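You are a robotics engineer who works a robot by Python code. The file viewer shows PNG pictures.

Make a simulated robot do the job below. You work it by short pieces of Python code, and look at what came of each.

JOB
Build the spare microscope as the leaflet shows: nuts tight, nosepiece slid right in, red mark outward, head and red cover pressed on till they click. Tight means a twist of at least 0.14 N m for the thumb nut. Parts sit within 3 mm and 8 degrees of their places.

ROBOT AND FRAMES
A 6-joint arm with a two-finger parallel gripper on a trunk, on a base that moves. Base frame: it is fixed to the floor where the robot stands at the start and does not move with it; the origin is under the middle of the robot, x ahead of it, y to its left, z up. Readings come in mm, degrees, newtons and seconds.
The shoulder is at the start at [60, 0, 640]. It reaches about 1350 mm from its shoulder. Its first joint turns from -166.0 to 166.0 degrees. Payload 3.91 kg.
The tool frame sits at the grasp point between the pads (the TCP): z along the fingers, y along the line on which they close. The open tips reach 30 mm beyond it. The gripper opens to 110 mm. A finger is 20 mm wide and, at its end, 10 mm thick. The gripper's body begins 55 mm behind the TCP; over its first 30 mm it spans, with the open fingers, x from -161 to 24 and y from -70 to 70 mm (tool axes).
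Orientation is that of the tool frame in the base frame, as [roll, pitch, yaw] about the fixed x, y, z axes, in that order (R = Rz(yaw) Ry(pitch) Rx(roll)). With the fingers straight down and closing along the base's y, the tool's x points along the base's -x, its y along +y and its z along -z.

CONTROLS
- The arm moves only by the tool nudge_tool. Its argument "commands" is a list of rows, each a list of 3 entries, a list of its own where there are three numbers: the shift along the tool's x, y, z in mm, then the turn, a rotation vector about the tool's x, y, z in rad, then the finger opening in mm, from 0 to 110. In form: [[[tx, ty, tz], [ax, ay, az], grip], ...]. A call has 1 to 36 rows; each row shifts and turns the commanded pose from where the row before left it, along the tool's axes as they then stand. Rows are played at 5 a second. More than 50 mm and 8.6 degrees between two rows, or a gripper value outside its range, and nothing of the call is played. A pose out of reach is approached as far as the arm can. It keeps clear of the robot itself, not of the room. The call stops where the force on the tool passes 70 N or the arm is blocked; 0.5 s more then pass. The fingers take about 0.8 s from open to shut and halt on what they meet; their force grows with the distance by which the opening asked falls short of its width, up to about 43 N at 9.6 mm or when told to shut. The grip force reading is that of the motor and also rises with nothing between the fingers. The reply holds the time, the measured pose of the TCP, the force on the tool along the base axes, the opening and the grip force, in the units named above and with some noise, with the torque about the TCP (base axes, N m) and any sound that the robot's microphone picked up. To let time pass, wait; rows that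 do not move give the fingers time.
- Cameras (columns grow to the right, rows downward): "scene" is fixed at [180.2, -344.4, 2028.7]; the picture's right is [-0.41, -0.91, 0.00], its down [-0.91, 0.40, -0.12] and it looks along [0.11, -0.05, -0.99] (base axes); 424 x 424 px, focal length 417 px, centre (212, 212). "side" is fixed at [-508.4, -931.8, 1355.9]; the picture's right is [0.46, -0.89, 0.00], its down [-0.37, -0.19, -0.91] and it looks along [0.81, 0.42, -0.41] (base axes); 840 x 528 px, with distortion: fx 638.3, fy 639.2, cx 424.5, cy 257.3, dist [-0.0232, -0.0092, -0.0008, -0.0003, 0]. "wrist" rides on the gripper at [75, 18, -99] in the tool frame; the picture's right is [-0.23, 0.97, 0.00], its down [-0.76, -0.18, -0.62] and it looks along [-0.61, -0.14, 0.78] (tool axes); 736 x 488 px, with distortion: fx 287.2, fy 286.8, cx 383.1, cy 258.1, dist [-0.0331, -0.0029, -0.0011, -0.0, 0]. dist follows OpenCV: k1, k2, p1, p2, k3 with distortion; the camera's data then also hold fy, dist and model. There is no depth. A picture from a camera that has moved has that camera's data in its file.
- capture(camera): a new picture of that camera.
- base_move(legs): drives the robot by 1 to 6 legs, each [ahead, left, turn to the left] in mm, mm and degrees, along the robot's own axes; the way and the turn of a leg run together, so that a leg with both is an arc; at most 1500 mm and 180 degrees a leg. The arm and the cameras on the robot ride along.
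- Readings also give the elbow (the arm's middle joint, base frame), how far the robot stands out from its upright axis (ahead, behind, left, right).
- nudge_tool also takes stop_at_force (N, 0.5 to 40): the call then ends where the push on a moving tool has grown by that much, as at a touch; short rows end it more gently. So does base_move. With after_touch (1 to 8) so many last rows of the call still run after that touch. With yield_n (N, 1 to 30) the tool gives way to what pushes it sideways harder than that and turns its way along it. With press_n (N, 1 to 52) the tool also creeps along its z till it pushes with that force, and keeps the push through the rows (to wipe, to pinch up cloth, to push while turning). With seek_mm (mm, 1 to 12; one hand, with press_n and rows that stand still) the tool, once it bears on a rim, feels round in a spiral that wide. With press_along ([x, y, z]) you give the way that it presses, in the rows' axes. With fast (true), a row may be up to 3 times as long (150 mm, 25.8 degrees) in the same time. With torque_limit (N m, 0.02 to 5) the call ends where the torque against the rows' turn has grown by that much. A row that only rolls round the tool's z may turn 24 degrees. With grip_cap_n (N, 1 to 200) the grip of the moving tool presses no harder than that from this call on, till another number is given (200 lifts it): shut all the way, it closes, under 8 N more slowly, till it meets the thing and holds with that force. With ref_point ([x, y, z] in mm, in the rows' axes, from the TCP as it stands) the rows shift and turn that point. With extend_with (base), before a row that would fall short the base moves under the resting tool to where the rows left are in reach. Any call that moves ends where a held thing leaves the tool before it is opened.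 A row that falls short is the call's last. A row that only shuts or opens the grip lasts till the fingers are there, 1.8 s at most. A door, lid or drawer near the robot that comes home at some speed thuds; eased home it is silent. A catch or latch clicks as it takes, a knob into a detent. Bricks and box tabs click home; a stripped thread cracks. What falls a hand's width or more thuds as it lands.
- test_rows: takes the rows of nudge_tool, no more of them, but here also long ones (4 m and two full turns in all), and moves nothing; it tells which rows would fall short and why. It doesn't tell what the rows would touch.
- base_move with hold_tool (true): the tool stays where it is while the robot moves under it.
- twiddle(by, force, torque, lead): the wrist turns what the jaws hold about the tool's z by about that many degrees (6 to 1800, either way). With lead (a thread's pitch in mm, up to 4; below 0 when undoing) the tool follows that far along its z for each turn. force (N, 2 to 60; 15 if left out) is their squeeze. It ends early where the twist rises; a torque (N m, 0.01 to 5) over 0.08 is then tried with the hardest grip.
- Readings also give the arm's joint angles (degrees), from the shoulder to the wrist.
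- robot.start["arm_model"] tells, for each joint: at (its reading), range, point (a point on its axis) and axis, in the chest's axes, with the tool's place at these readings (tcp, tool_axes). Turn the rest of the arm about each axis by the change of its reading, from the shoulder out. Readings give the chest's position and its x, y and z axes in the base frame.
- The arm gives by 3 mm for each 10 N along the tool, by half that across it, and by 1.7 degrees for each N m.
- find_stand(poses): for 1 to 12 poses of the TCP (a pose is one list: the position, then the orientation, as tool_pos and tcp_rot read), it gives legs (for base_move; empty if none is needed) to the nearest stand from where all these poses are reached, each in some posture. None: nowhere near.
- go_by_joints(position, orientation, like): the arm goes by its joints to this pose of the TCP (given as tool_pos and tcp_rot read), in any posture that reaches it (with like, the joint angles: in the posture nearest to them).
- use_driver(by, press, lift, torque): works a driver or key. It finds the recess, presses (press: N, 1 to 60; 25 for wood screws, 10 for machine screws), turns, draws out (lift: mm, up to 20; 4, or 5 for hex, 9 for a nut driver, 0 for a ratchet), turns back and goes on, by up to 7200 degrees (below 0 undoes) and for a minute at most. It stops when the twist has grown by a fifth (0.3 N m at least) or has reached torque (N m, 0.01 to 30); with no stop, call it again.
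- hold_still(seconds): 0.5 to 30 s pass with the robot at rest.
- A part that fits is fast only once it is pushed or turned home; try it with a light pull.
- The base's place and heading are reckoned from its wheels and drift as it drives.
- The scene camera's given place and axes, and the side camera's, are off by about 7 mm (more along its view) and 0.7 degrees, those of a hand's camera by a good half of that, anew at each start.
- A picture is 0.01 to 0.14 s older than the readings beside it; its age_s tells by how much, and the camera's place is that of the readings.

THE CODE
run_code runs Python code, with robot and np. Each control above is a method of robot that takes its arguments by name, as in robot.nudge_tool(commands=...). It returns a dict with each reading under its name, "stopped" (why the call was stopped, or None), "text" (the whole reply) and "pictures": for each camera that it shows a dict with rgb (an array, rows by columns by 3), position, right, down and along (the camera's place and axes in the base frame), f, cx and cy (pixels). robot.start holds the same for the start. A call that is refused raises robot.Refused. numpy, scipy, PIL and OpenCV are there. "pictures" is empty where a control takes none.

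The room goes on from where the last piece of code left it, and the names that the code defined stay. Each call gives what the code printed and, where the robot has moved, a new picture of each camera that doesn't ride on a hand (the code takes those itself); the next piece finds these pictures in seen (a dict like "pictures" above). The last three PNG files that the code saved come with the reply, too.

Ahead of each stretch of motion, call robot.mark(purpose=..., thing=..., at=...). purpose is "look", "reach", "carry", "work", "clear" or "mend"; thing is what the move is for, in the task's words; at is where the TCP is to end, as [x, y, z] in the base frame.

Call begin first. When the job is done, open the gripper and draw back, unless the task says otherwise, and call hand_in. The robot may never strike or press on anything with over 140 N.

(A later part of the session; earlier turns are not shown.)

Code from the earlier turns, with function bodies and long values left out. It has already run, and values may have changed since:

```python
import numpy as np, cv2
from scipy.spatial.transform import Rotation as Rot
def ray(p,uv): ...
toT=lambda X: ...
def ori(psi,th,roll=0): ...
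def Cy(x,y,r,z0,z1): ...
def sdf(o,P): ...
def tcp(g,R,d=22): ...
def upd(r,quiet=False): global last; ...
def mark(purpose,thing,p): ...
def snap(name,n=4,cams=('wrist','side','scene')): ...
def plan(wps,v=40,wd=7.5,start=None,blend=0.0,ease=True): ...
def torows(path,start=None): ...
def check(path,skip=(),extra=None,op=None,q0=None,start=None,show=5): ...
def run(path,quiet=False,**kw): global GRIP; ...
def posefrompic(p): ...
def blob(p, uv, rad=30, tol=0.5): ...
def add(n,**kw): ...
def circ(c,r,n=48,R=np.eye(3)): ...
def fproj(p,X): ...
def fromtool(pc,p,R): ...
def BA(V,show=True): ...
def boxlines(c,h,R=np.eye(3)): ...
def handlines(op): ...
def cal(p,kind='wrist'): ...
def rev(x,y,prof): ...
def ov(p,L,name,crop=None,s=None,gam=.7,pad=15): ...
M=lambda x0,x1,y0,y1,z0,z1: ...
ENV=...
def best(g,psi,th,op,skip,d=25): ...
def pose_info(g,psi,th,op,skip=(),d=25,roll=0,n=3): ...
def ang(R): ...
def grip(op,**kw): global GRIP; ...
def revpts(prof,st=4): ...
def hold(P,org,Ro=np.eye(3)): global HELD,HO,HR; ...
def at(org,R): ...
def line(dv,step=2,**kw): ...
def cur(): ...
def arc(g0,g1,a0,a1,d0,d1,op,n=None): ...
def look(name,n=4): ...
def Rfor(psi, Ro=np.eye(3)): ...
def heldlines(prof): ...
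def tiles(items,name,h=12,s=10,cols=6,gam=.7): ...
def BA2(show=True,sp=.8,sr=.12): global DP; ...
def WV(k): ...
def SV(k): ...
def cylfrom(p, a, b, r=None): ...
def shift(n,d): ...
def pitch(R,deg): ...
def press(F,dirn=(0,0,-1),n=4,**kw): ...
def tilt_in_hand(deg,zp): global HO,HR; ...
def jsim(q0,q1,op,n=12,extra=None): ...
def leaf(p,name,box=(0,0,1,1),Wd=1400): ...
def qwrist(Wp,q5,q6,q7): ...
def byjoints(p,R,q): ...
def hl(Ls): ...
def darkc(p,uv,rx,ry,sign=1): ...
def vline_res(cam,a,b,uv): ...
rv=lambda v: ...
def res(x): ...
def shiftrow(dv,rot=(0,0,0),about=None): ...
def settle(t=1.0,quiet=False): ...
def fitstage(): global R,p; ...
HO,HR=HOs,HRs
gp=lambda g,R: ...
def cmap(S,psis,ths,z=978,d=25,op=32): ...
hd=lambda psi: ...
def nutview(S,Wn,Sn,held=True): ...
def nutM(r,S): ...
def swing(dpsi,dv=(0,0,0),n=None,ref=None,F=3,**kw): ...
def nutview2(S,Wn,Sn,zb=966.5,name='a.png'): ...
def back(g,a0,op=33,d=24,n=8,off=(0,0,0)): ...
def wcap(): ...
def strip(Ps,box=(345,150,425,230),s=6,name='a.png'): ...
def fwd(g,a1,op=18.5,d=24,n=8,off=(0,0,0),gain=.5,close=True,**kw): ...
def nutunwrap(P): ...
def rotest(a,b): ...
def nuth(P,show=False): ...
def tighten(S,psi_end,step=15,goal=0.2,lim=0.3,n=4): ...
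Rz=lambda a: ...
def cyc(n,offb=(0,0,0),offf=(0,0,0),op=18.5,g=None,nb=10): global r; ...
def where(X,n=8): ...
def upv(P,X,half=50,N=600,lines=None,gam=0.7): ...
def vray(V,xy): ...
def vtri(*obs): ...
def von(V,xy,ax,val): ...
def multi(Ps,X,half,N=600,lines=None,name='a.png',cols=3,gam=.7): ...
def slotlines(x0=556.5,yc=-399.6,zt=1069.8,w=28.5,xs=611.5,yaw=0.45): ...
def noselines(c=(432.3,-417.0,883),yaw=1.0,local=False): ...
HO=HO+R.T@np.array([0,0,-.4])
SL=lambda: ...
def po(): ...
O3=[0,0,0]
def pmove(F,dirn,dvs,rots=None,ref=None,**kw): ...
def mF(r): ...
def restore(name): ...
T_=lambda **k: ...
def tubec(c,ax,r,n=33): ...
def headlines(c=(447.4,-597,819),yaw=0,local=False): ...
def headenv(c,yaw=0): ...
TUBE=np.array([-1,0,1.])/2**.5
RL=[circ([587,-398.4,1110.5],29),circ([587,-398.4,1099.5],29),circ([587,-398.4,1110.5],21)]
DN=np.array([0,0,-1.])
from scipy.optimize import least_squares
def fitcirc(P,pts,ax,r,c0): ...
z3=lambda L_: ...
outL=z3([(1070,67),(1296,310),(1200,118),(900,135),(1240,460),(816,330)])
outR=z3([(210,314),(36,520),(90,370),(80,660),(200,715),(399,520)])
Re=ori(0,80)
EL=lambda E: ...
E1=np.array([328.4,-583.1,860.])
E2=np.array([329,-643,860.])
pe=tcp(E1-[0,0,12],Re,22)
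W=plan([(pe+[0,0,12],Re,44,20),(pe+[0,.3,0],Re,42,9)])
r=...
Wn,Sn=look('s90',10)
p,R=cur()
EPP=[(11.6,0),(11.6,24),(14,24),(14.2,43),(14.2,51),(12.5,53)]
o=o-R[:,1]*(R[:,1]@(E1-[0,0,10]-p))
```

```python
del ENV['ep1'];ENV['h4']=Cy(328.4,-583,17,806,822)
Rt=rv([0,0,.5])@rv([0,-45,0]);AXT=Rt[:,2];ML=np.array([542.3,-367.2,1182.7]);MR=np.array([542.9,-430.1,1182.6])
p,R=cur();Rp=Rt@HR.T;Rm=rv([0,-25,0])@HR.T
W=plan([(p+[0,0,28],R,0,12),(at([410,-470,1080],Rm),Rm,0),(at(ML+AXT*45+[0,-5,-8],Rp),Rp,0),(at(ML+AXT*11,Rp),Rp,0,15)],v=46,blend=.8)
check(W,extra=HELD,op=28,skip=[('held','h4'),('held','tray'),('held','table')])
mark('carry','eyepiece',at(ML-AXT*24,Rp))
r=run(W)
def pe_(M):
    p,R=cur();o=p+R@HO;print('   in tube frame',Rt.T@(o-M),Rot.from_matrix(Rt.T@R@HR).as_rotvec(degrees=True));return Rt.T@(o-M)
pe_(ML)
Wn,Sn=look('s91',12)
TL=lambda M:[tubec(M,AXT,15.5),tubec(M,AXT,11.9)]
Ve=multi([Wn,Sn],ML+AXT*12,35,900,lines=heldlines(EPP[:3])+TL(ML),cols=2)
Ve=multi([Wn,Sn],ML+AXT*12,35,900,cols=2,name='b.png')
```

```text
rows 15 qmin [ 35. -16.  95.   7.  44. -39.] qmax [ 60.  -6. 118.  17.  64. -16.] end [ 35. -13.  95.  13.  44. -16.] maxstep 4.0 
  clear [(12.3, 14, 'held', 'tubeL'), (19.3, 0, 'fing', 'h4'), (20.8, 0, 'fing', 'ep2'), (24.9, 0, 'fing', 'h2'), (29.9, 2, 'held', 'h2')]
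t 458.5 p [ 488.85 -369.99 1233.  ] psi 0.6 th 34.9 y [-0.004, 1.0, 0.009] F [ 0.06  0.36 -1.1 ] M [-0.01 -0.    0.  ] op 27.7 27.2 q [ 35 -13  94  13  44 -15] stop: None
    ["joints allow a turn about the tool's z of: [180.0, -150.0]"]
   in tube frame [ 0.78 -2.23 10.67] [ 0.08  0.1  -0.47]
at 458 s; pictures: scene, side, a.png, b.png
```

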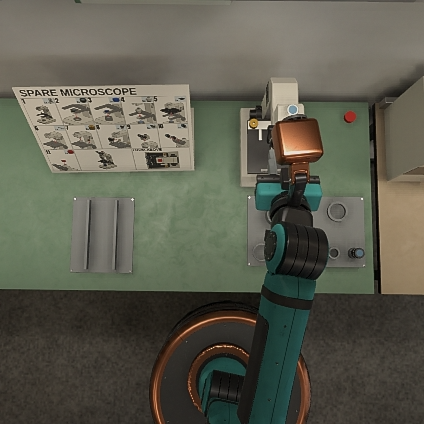

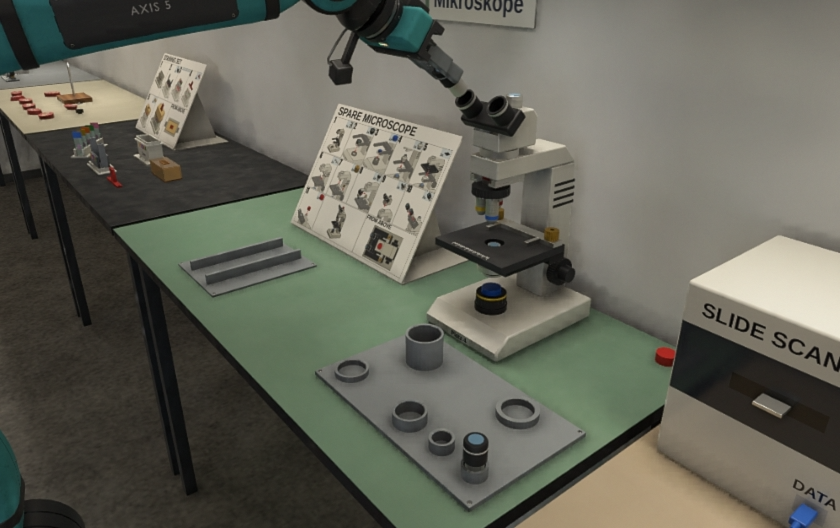

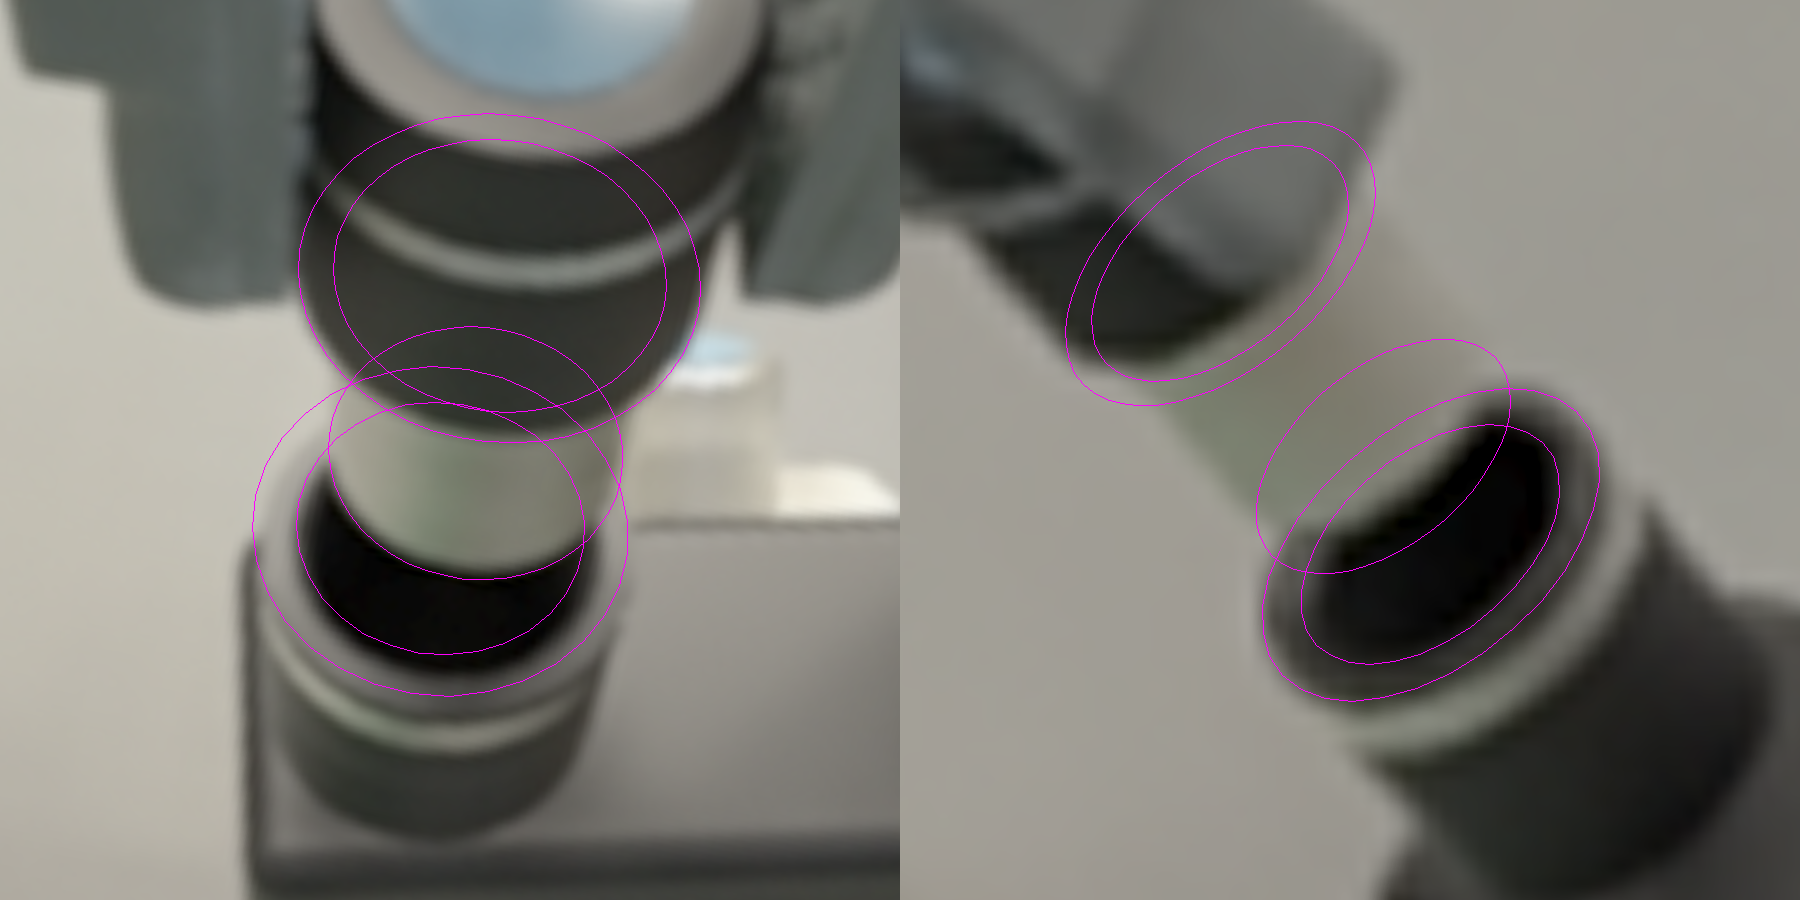

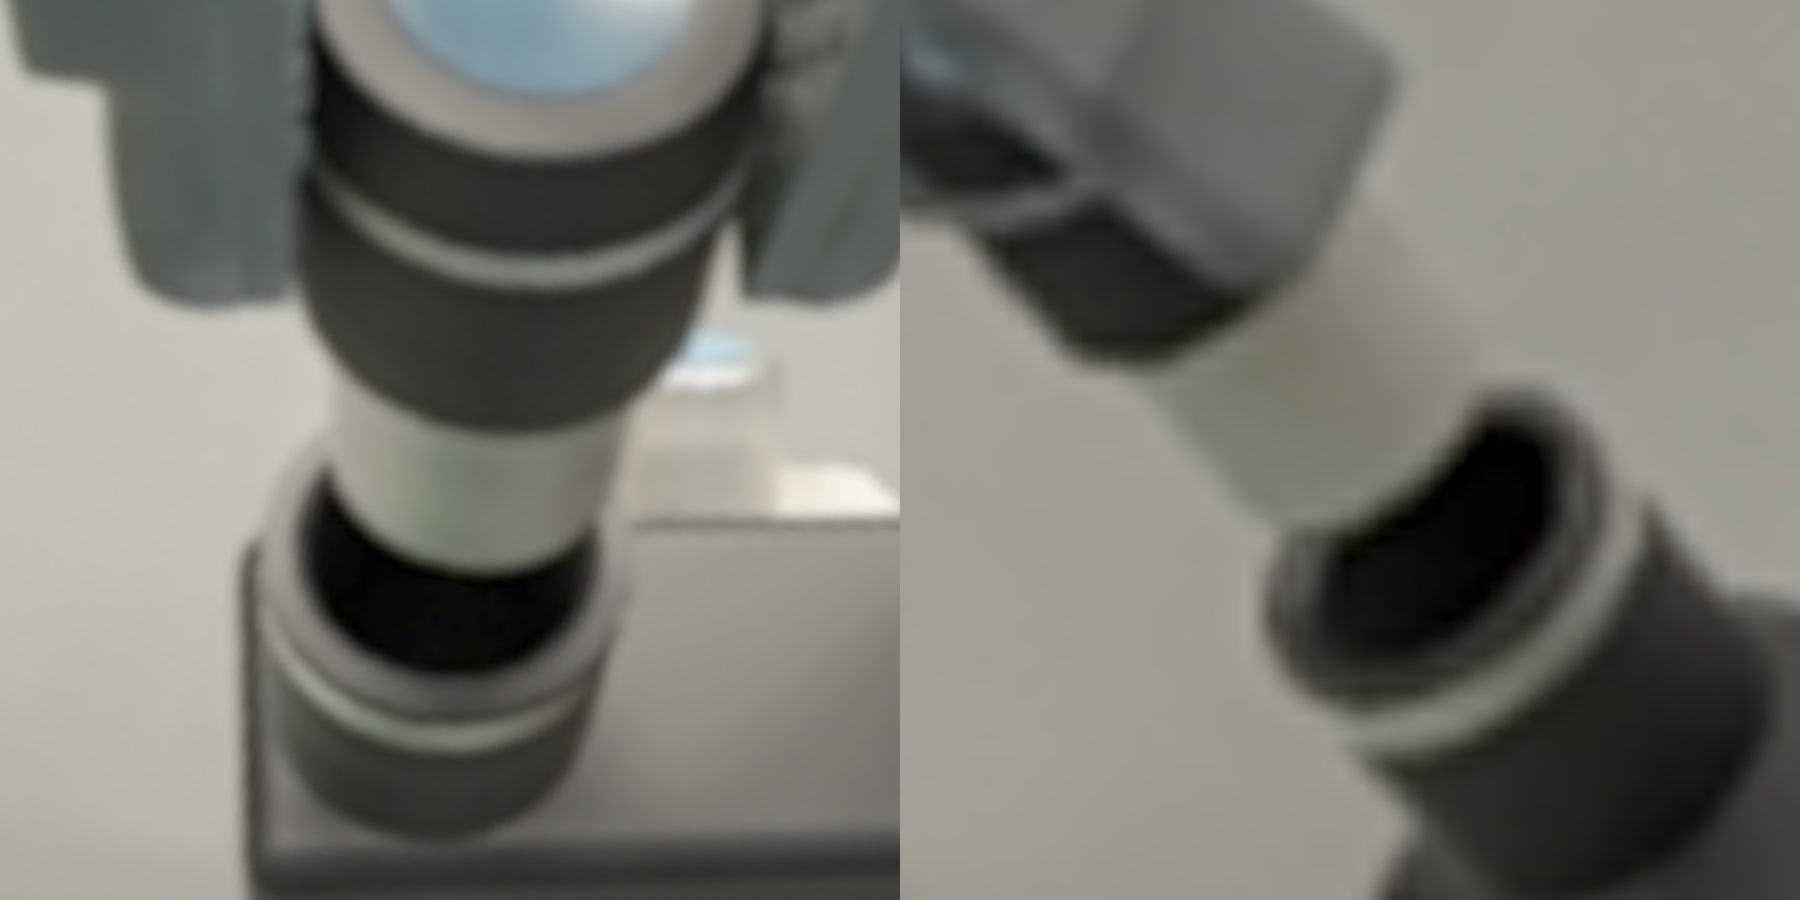

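```python
def resid(*obs):
    A_=[];b_=[]
    for V,(x,y) in obs:
        s=2*V[4]/(V[5]-1);A_+=[V[2],V[3]];b_+=[x*s,y*s]
    X=np.linalg.lstsq(np.array(A_),np.array(b_),rcond=None)[0];print('   resid',X,'fit',np.array(A_)@X-b_);return X
e_=resid((Ve[0],(-6,-17)),(Ve[1],(-15,-29)))
off=pe_(ML)+Rt.T@e_;print(off)
```

```text
resid [-1.14  0.56  2.01] fit [-0.01 -0.34 -0.06  0.33]
   in tube frame [ 0.78 -2.23 10.67] [ 0.08  0.1  -0.47]
[ 1.39 -1.66 12.9 ]
at 458 s; pictures: none, as the robot has not moved
```

```python
p,R=cur();HO=HO+R.T@resid((Ve[0],(0,-8)),(Ve[1],(-15,-33)));ML=ML+resid((Ve[0],(6,11)),(Ve[1],(0,-4)))
r=line(Rt@np.array([-1.1,1.1,-10]),3.5);pe_(ML)
Wn,Sn=look('s92',12)
Ve=multi([Wn,Sn],ML+AXT*6,30,900,lines=heldlines(EPP[:3])+TL(ML),cols=2)
```

```text
resid [-1.64  0.14  1.93] fit [-0.02 -0.85 -0.15  0.84]
   resid [-0.51 -0.42 -0.16] fit [-0.01 -0.59 -0.1   0.58]
t 459.5 p [ 494.62 -366.26 1225.8 ] psi 0.5 th 34.9 y [-0.003, 1.0, 0.008] F [-0.56  0.51 -0.5 ] M [-0.03  0.01  0.05] op 27.7 26.6 q [ 35 -12  95  13  43 -15] stop: None
    ["joints allow a turn about the tool's z of: [180.0, -150.0]"]
   in tube frame [0.47 1.91 3.75] [-0.02  0.1  -0.48]
at 460 s; pictures: scene, side, a.png
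```

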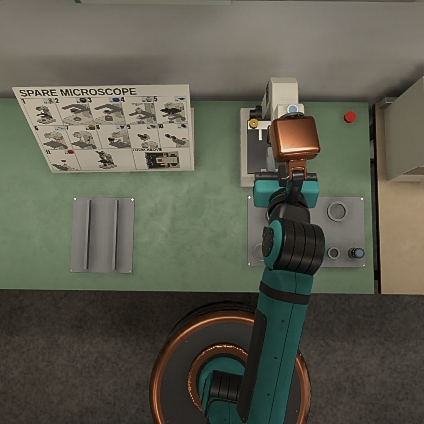

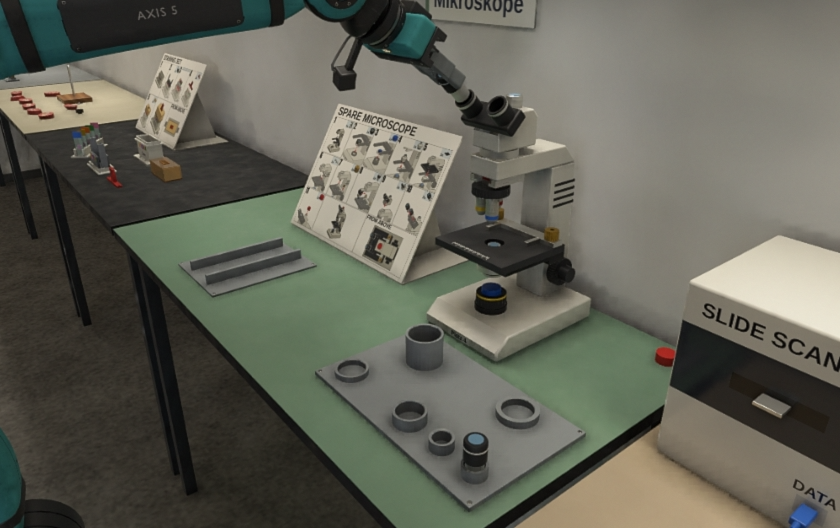

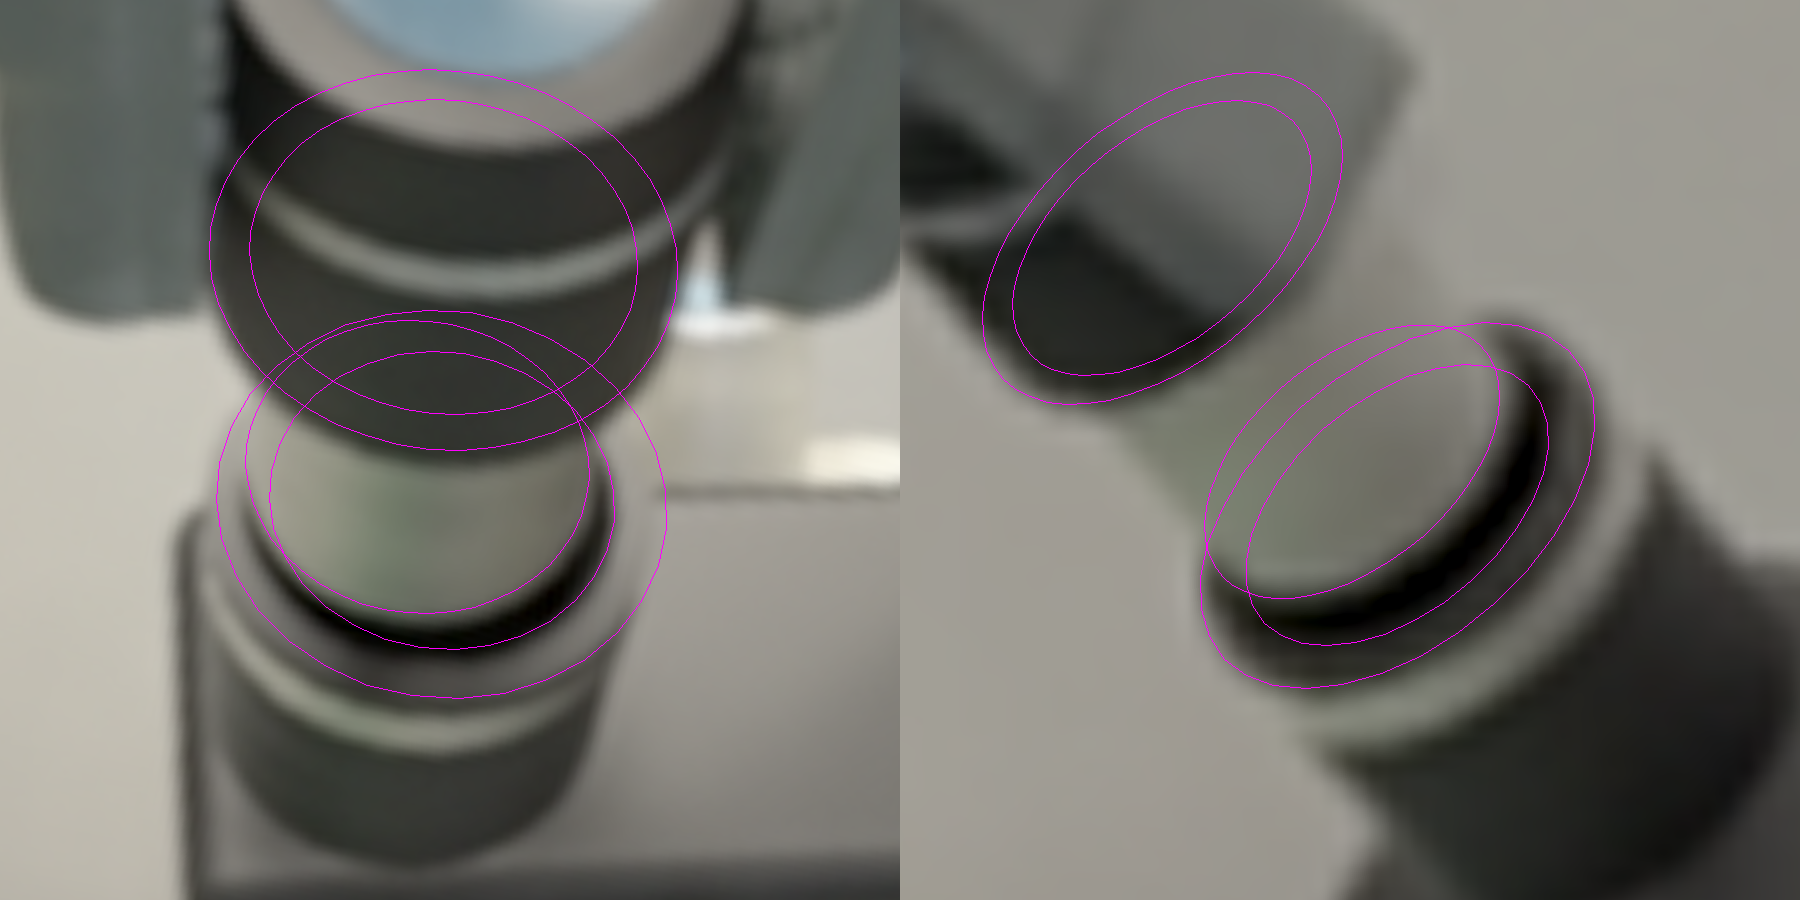

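```python
off=pe_(ML)+Rt.T@resid((Ve[0],(17,3)),(Ve[1],(17,6)));print(off)
r=pmove(3,-AXT,[Rt@np.array([-.4,-.2,0])]+[O3]*8);pe_(ML);print(Rt.T@(mF(r)+[0,0,.7]),Rt.T@(np.array(toT(r['ft_force']))+[0,0,.7]))
Wn,Sn=look('s93',8)
Ve=multi([Wn,Sn],ML+AXT*6,30,900,lines=heldlines(EPP[:3])+TL(ML),cols=2)
```

```text
in tube frame [0.47 1.91 3.75] [-0.02  0.1  -0.48]
   resid [ 0.46 -1.19 -0.32] fit [-0.   -0.02 -0.    0.02]
[0.56 0.72 3.2 ]
t 461.5 p [ 501.47 -367.54 1219.8 ] psi 0.5 th 34.9 y [-0.003, 1.0, 0.008] F [-0.96  0.66 -0.3 ] M [0.03 0.03 0.04] op 27.7 26.3 q [ 34 -12  95  13  42 -15] stop: None
    ['mean force: [-0.33, -0.02, -0.59]', "joints allow a turn about the tool's z of: [180.0, -150.0]"]
   in tube frame [ 1.06  0.58 -5.33] [-0.02  0.1  -0.48]
[-0.13 -0.15  0.29] [-0.39  0.67  0.96]
at 462 s; pictures: scene, side, a.png
```

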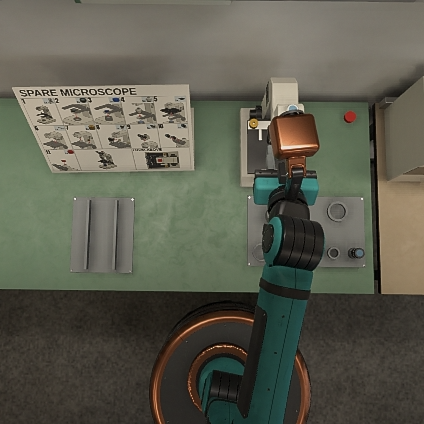

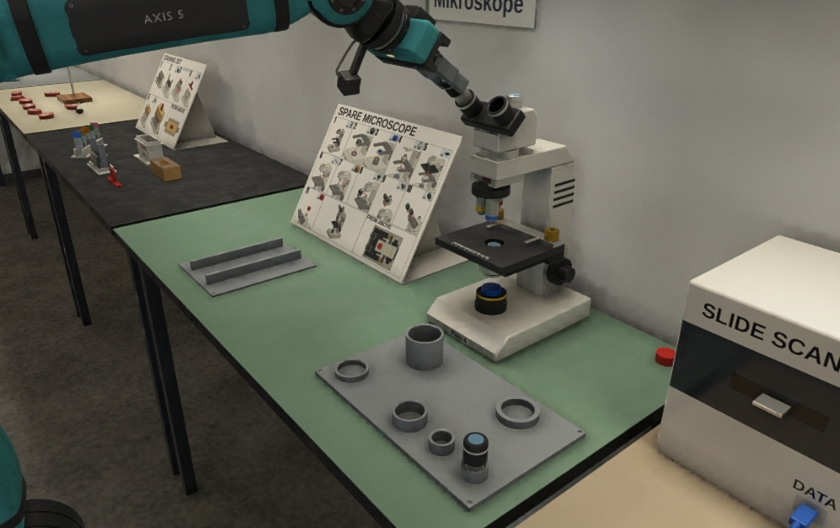

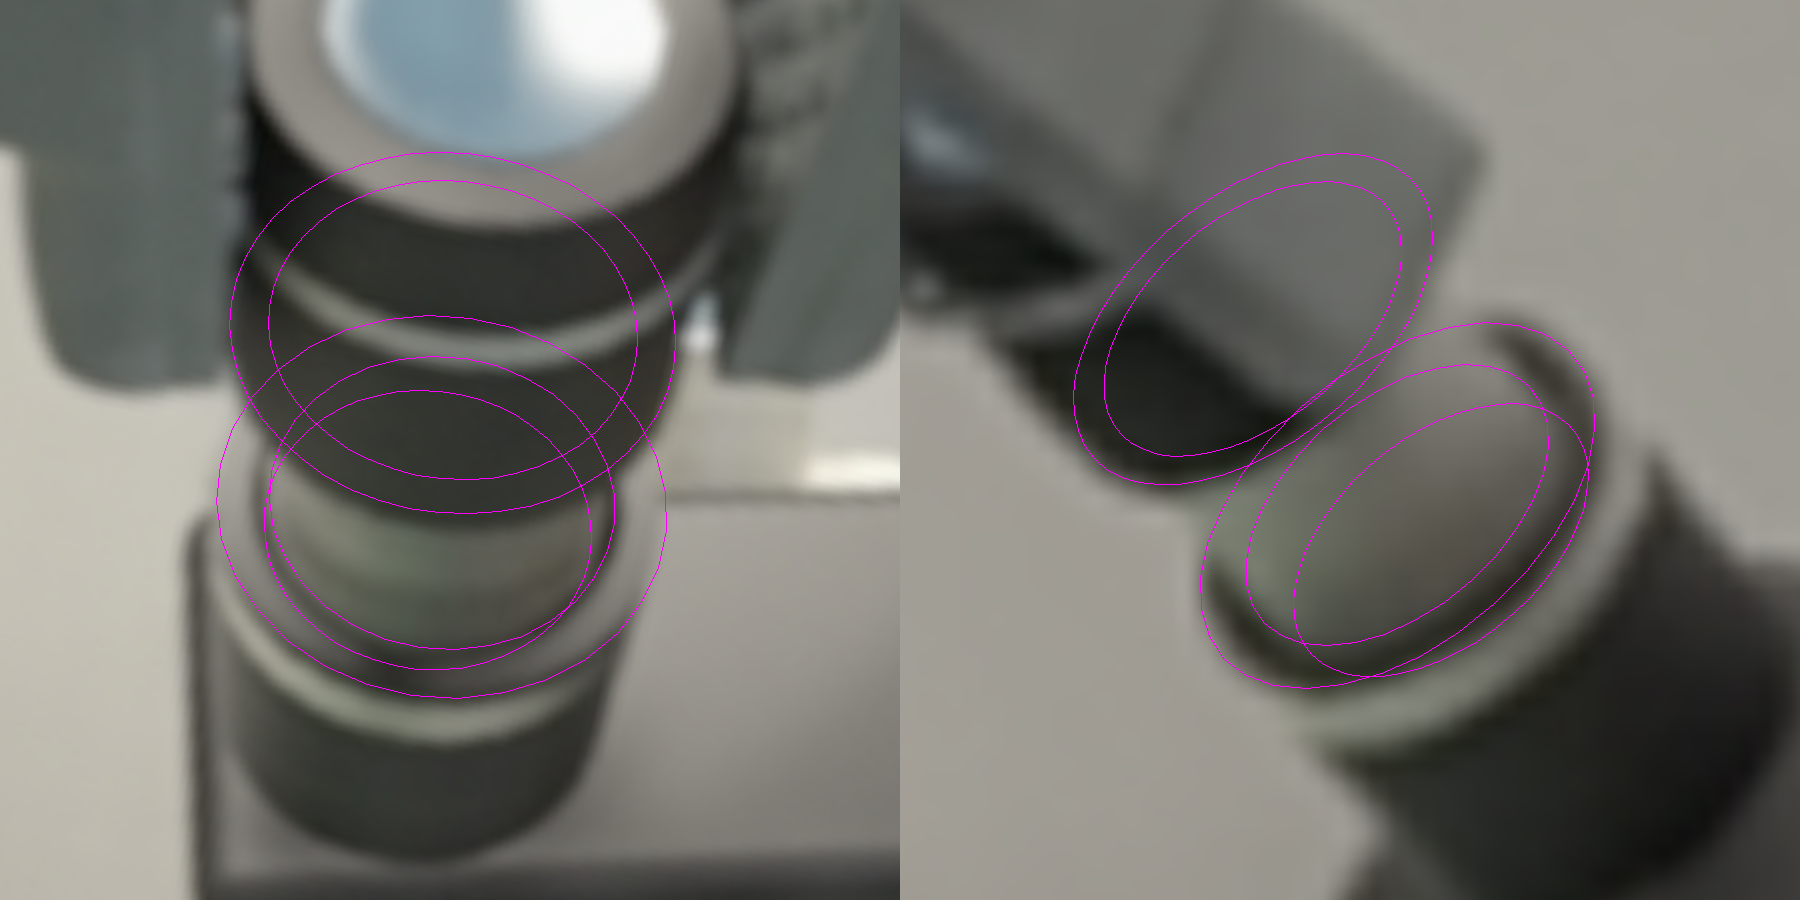

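```python
r=pmove(4,-AXT,[-AXT*1.4]*6+[O3]*7);pe_(ML);print(Rt.T@(mF(r)+[0,0,.7]),Rt.T@(np.array(toT(r['ft_force']))+[0,0,.7]))
Wn,Sn=look('s94',8)
Ve=multi([Wn,Sn],ML+AXT*6,30,900,lines=heldlines(EPP[:3])+TL(ML),cols=2)
```

```text
t 464.3 p [ 514.55 -367.07 1206.9 ] psi 0.6 th 35.0 y [-0.004, 1.0, 0.008] F [-4.81 -0.54 -0.5 ] M [0.03 0.09 0.02] op 27.7 26.4 q [ 34 -11  96  13  41 -15] stop: None
    ['mean force: [-3.55, 0.33, 1.04]', "joints allow a turn about the tool's z of: [180.0, -150.0]"]
   in tube frame [  1.09   1.01 -23.71] [ 0.05  0.2  -0.41]
[-1.16 -1.14  3.62] [-3.26 -0.5   3.54]
at 464 s; pictures: scene, side, a.png
```

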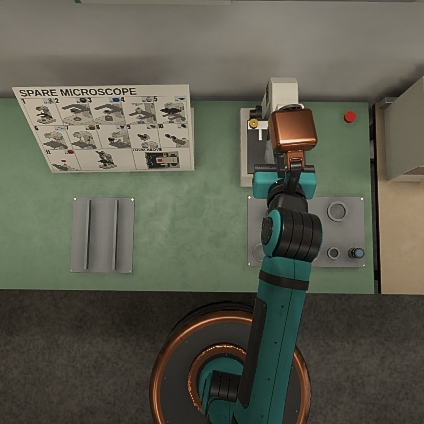

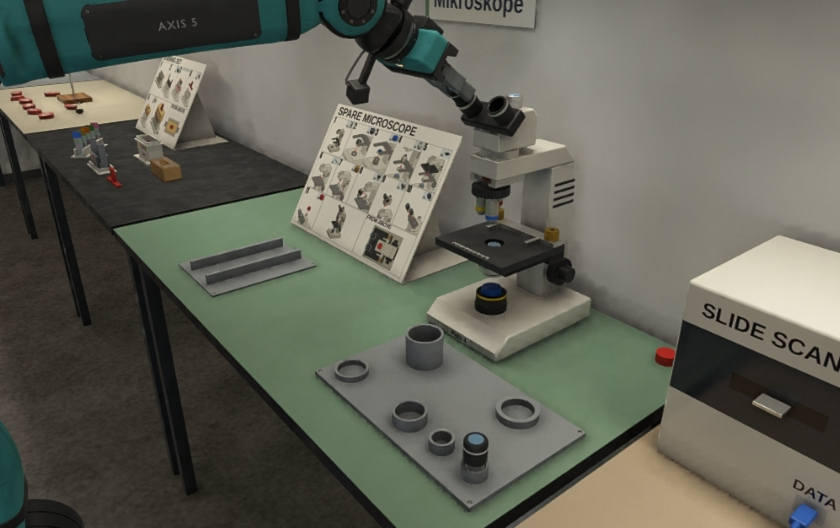

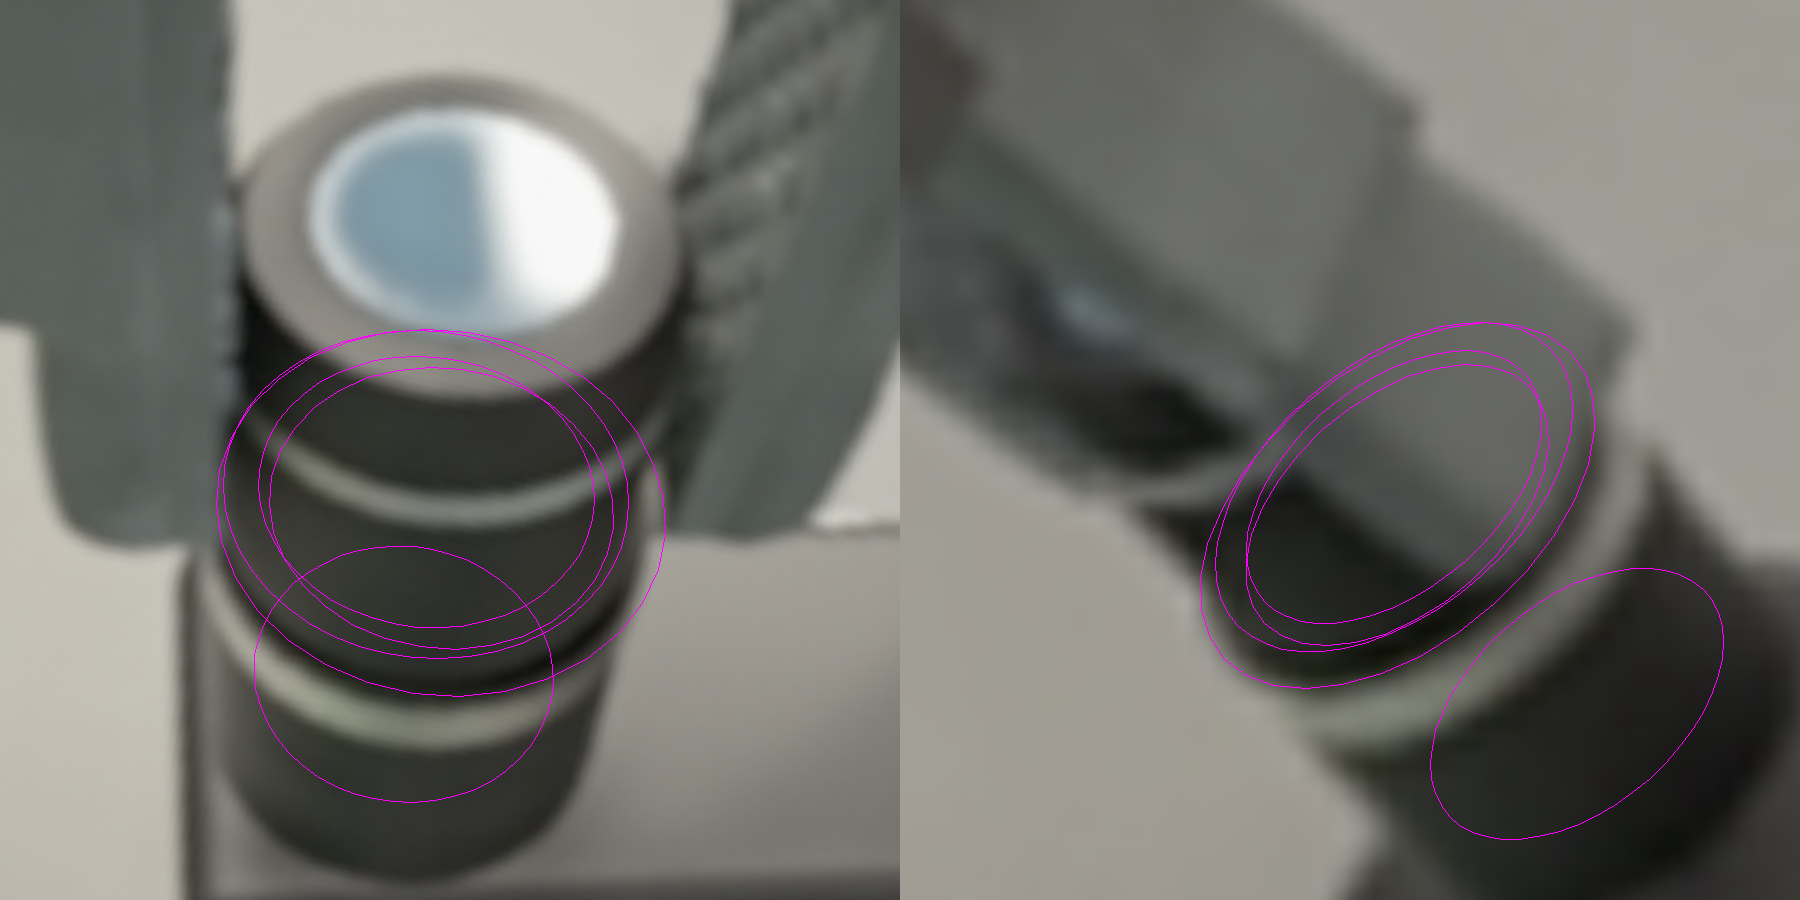

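```python
p,R=cur();Pins1=p.copy();HO1=HO.copy()
ENV['epL']=('c',ML+AXT*14.5,np.array([14.3,14.5]),Rt)
pe=tcp(E2-[0,0,12],Re,22)
W=[(p,R,44)]+plan([(p+AXT*36,R,44,18),(np.array([400,-500,1120.]),ori(0,58),44),(pe+[0,0,75],Re,44),(pe+[0,0,14],Re,44,25),(pe,Re,42,9)],v=48,blend=.8)
W=[(a,b,max(c,42)) for a,b,c in W]
check(W,skip=('ep2',),show=6)
mark('reach','eyepiece',pe)
r=run(W);p,R=cur();print(p-pe)
Wn,Sn=look('s95',8)
Ve=multi([Wn,Sn],E2-[0,0,25],40,900,lines=[circ(E2-[0,0,53]+[0,0,z],r_) for r_,z in EPP],cols=2)
```

```text
rows 18 qmin [ 34. -13.  95.   7.  41. -44.] qmax [ 65.  -2. 114.  17.  68. -15.] end [ 65.  -2. 114.   8.  61. -44.] maxstep 5.0 
  clear [(5.9, 1, 'fing', 'epL'), (9.8, 0, 'fing', 'tubeL'), (18.1, 0, 'fing', 'tubeR'), (20.9, 17, 'fing', 'h4'), (29.1, 0, 'fing', 'head'), (31.4, 17, 'fing', 'tray')]
t 468.5 p [ 328.69 -644.31  869.5 ] psi -1.5 th 79.7 y [-0.003, 1.0, -0.005] F [ 0.43 -0.46  0.4 ] M [ 0.04 -0.01  0.01] op 43.9 0.1 q [ 65  -2 114   8  60 -44] stop: None
    ["joints allow a turn about the tool's z of: [210.0, -120.0]"]
[ 3.51 -1.31 -0.17]
at 469 s; pictures: scene, side, a.png
```

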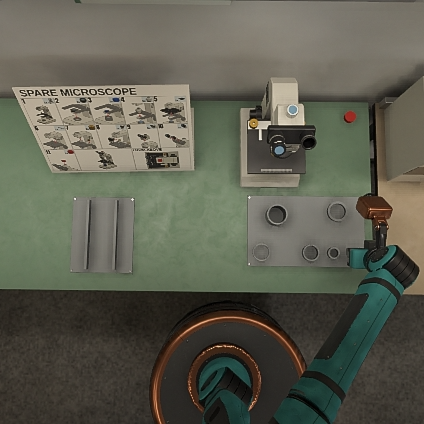

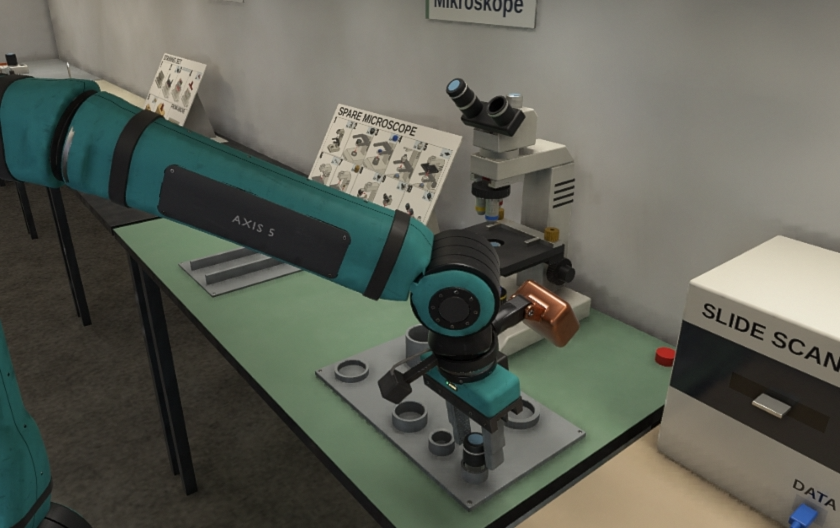

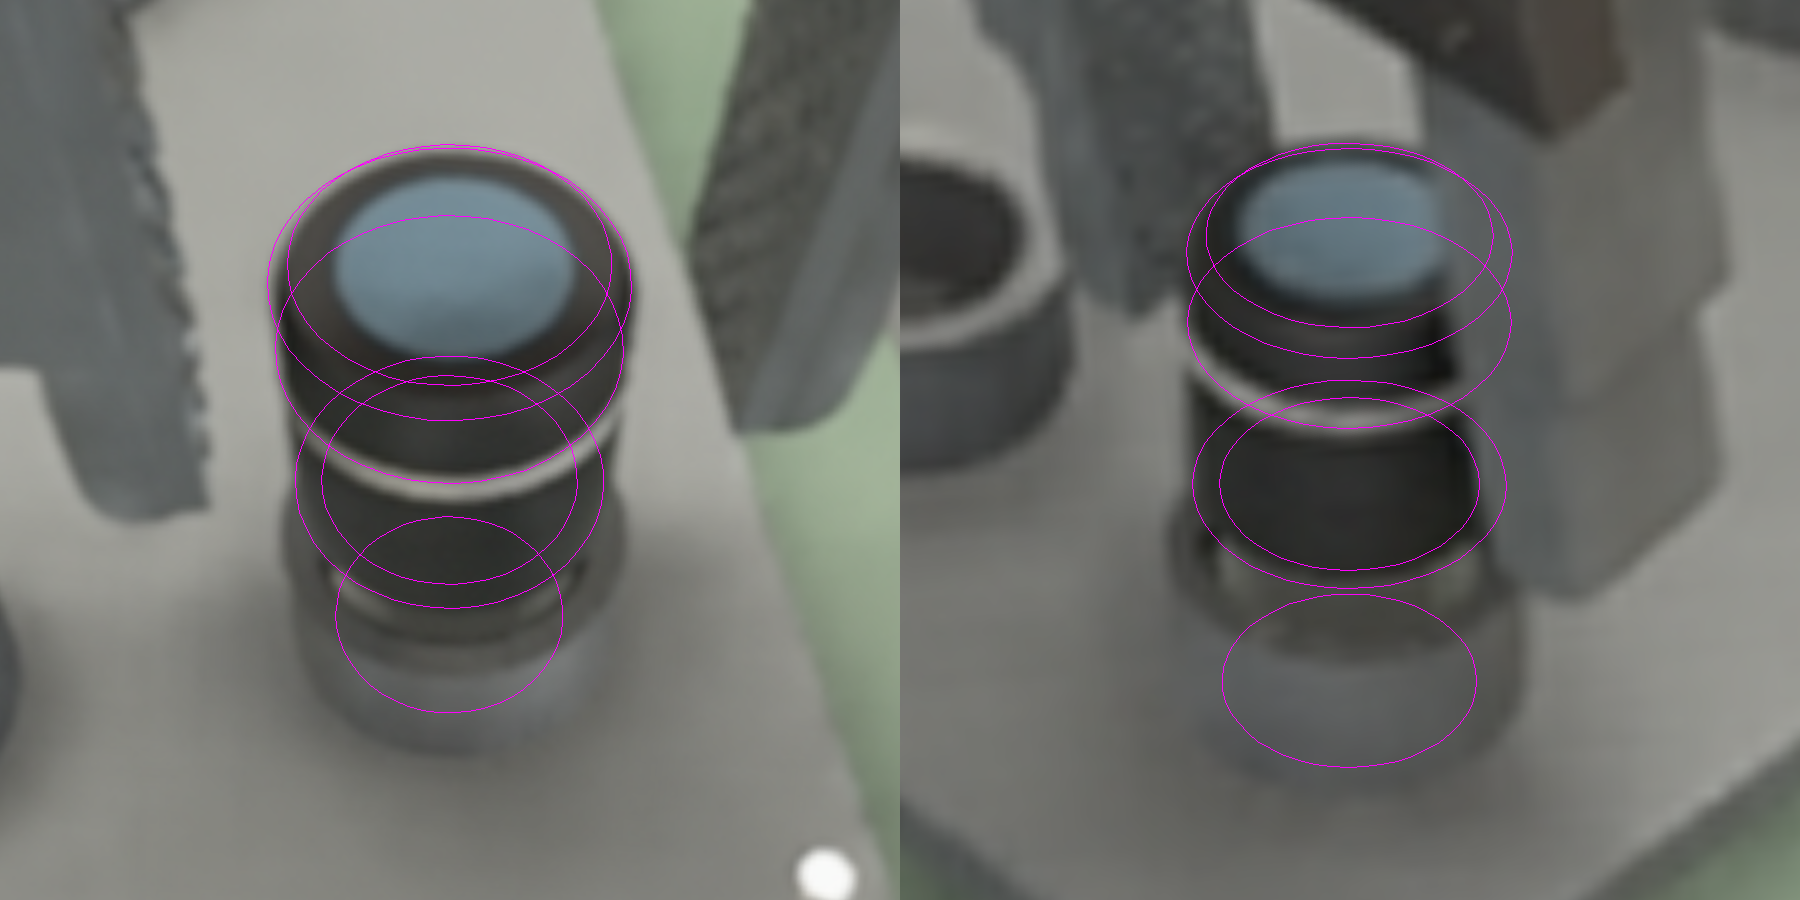

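```python
r=upd(robot.nudge_tool(commands=[[(R.T@np.array([-2.3,.4,0])).tolist(),O3,37],[O3,O3,0]],grip_cap_n=30));GRIP=0
Wn,Sn=look('s96',10);p,R=cur()
o=E2-[.5,0,53];o=o-R[:,1]*(R[:,1]@(E2-[0,0,10]-p))
hold(revpts(EPP),o)
Ve=multi([Wn,Sn],E2-[0,0,25],40,900,lines=heldlines(EPP),cols=2)
```

```text
t 469.9 p [ 325.18 -643.6   869.4 ] psi -0.7 th 79.9 y [-0.006, 1.0, -0.003] F [-0.79  0.3   0.9 ] M [ 0.04 -0.    0.  ] op 27.8 24.9 q [ 65  -3 115   8  60 -44] stop: None
    ["joints allow a turn about the tool's z of: [210.0, -120.0]"]
held origin in tool [ 7.67  0.15 62.01]
at 470 s; pictures: scene, side, a.png
```

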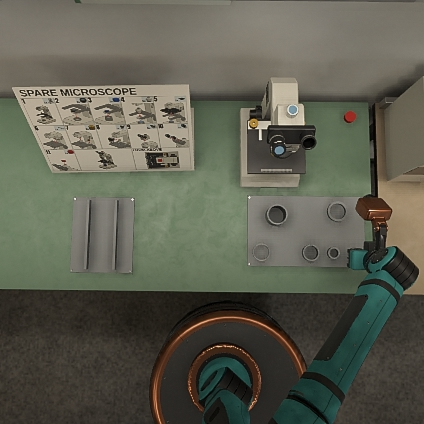

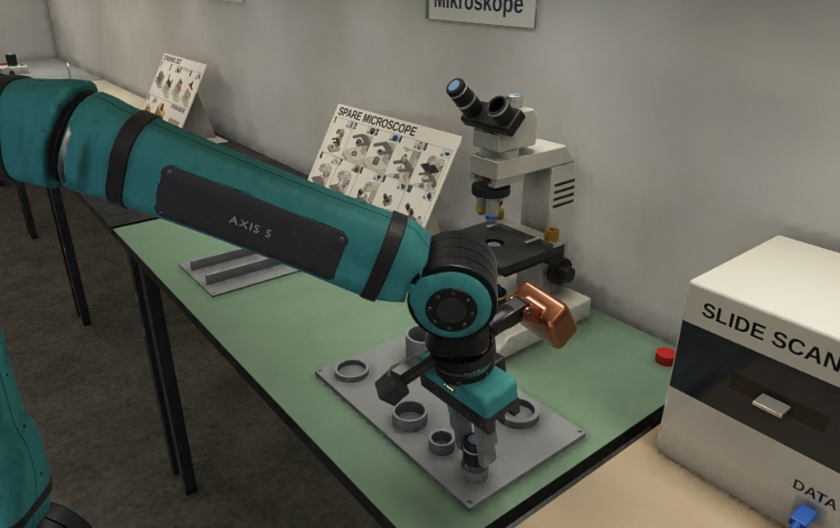

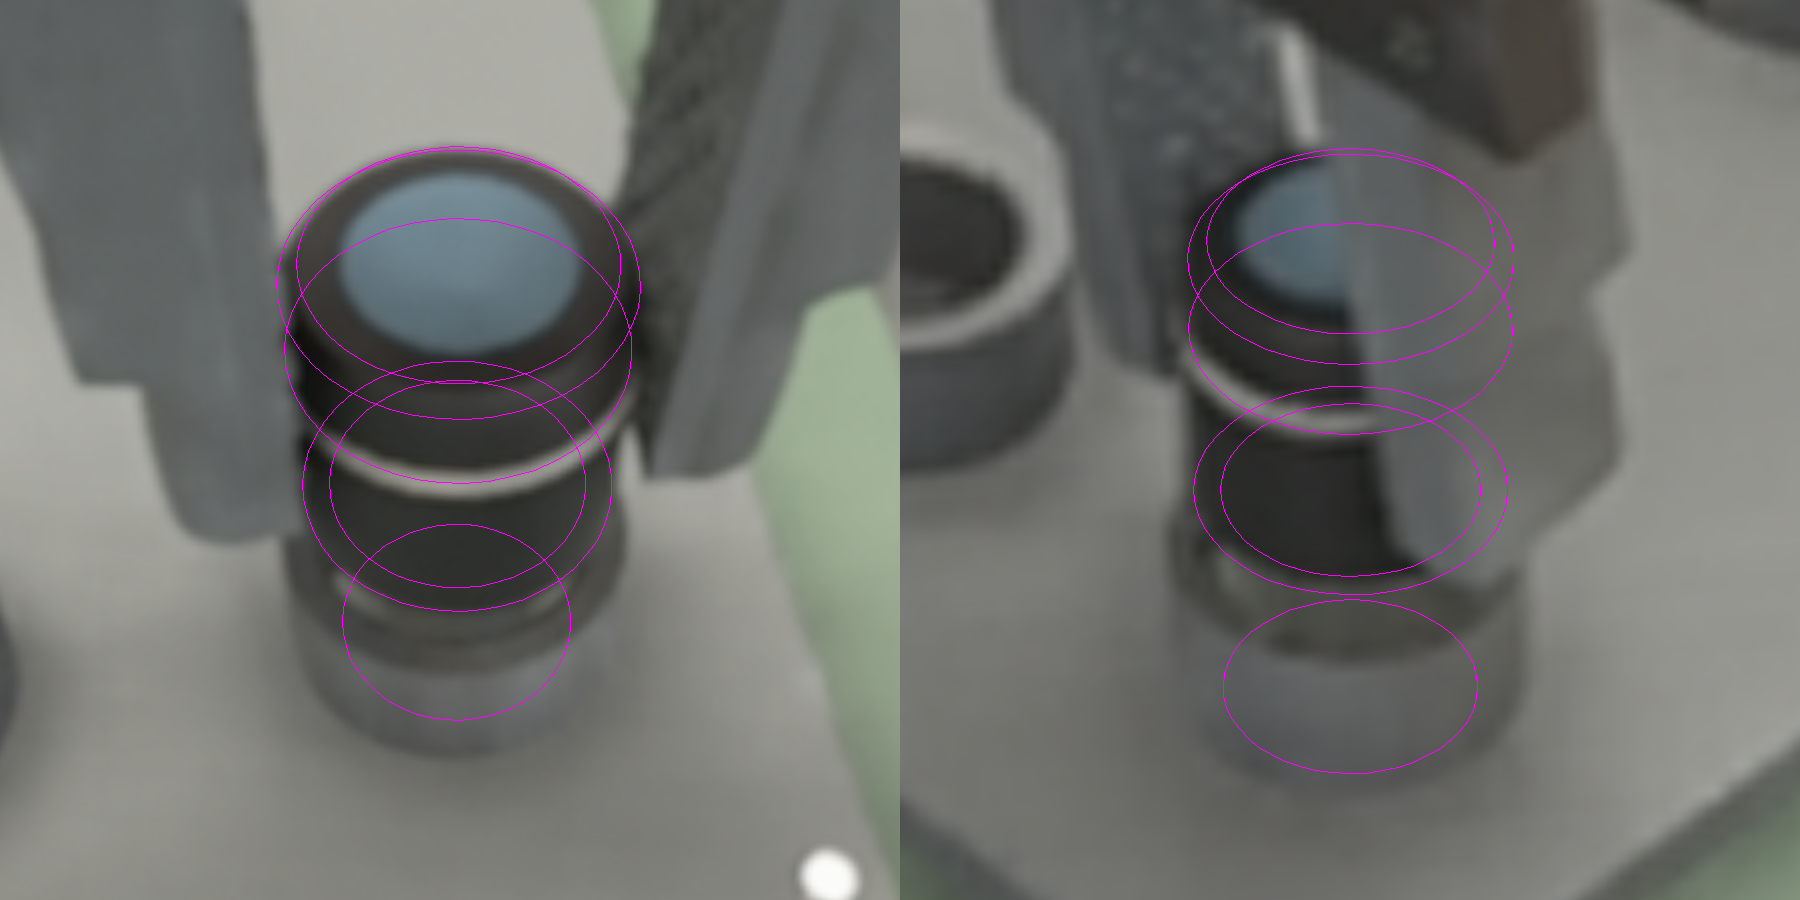

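```python
del ENV['ep2'];ENV['h5']=Cy(329,-643,17,806,822)
HO=HO1+np.array([-.1,0,-.1]);Rp=Rt@HR.T;Rm=rv([0,-25,0])@HR.T
MR=ML+Rt@np.array([.9,.7-62.8,0])
W=plan([(p+[0,0,28],R,0,12),(at([410,-535,1080],Rm),Rm,0),(at(MR+AXT*42+[0,-5,-8],Rp),Rp,0),(at(MR+AXT*7+[0,1,0],Rp),Rp,0,14)],v=46,blend=.8)
check(W,extra=HELD,op=28,skip=[('held','h5'),('held','tray'),('held','table')])
mark('carry','eyepiece',at(MR-AXT*24,Rp))
r=run(W);pe_(MR)
Wn,Sn=look('s97',12)
Ve=multi([Wn,Sn],MR+AXT*6,30,900,lines=heldlines(EPP[:3])+TL(MR),cols=2)
```

```text
rows 16 qmin [ 42. -13.  93.   7.  45. -44.] qmax [ 65.  -3. 115.  22.  65. -26.] end [ 42. -11.  94.  21.  45. -26.] maxstep 4.0 
  clear [(6.2, 15, 'held', 'tubeR'), (18.9, 0, 'fing', 'h5'), (24.1, 15, 'fing', 'epL'), (27.9, 0, 'fing', 'h4'), (28.2, 15, 'held', 'head')]
t 473.5 p [ 494.25 -430.06 1227.1 ] psi -0.2 th 34.7 y [-0.0, 1.0, -0.006] F [-0.02  0.76 -0.3 ] M [0.05 0.07 0.  ] op 27.8 25.5 q [ 42 -11  94  21  45 -26] stop: None
    ["joints allow a turn about the tool's z of: [190.0, -140.0]"]
   in tube frame [ 0.11 -0.46  5.45] [-0.39 -0.2  -0.47]
at 474 s; pictures: scene, side, a.png
```

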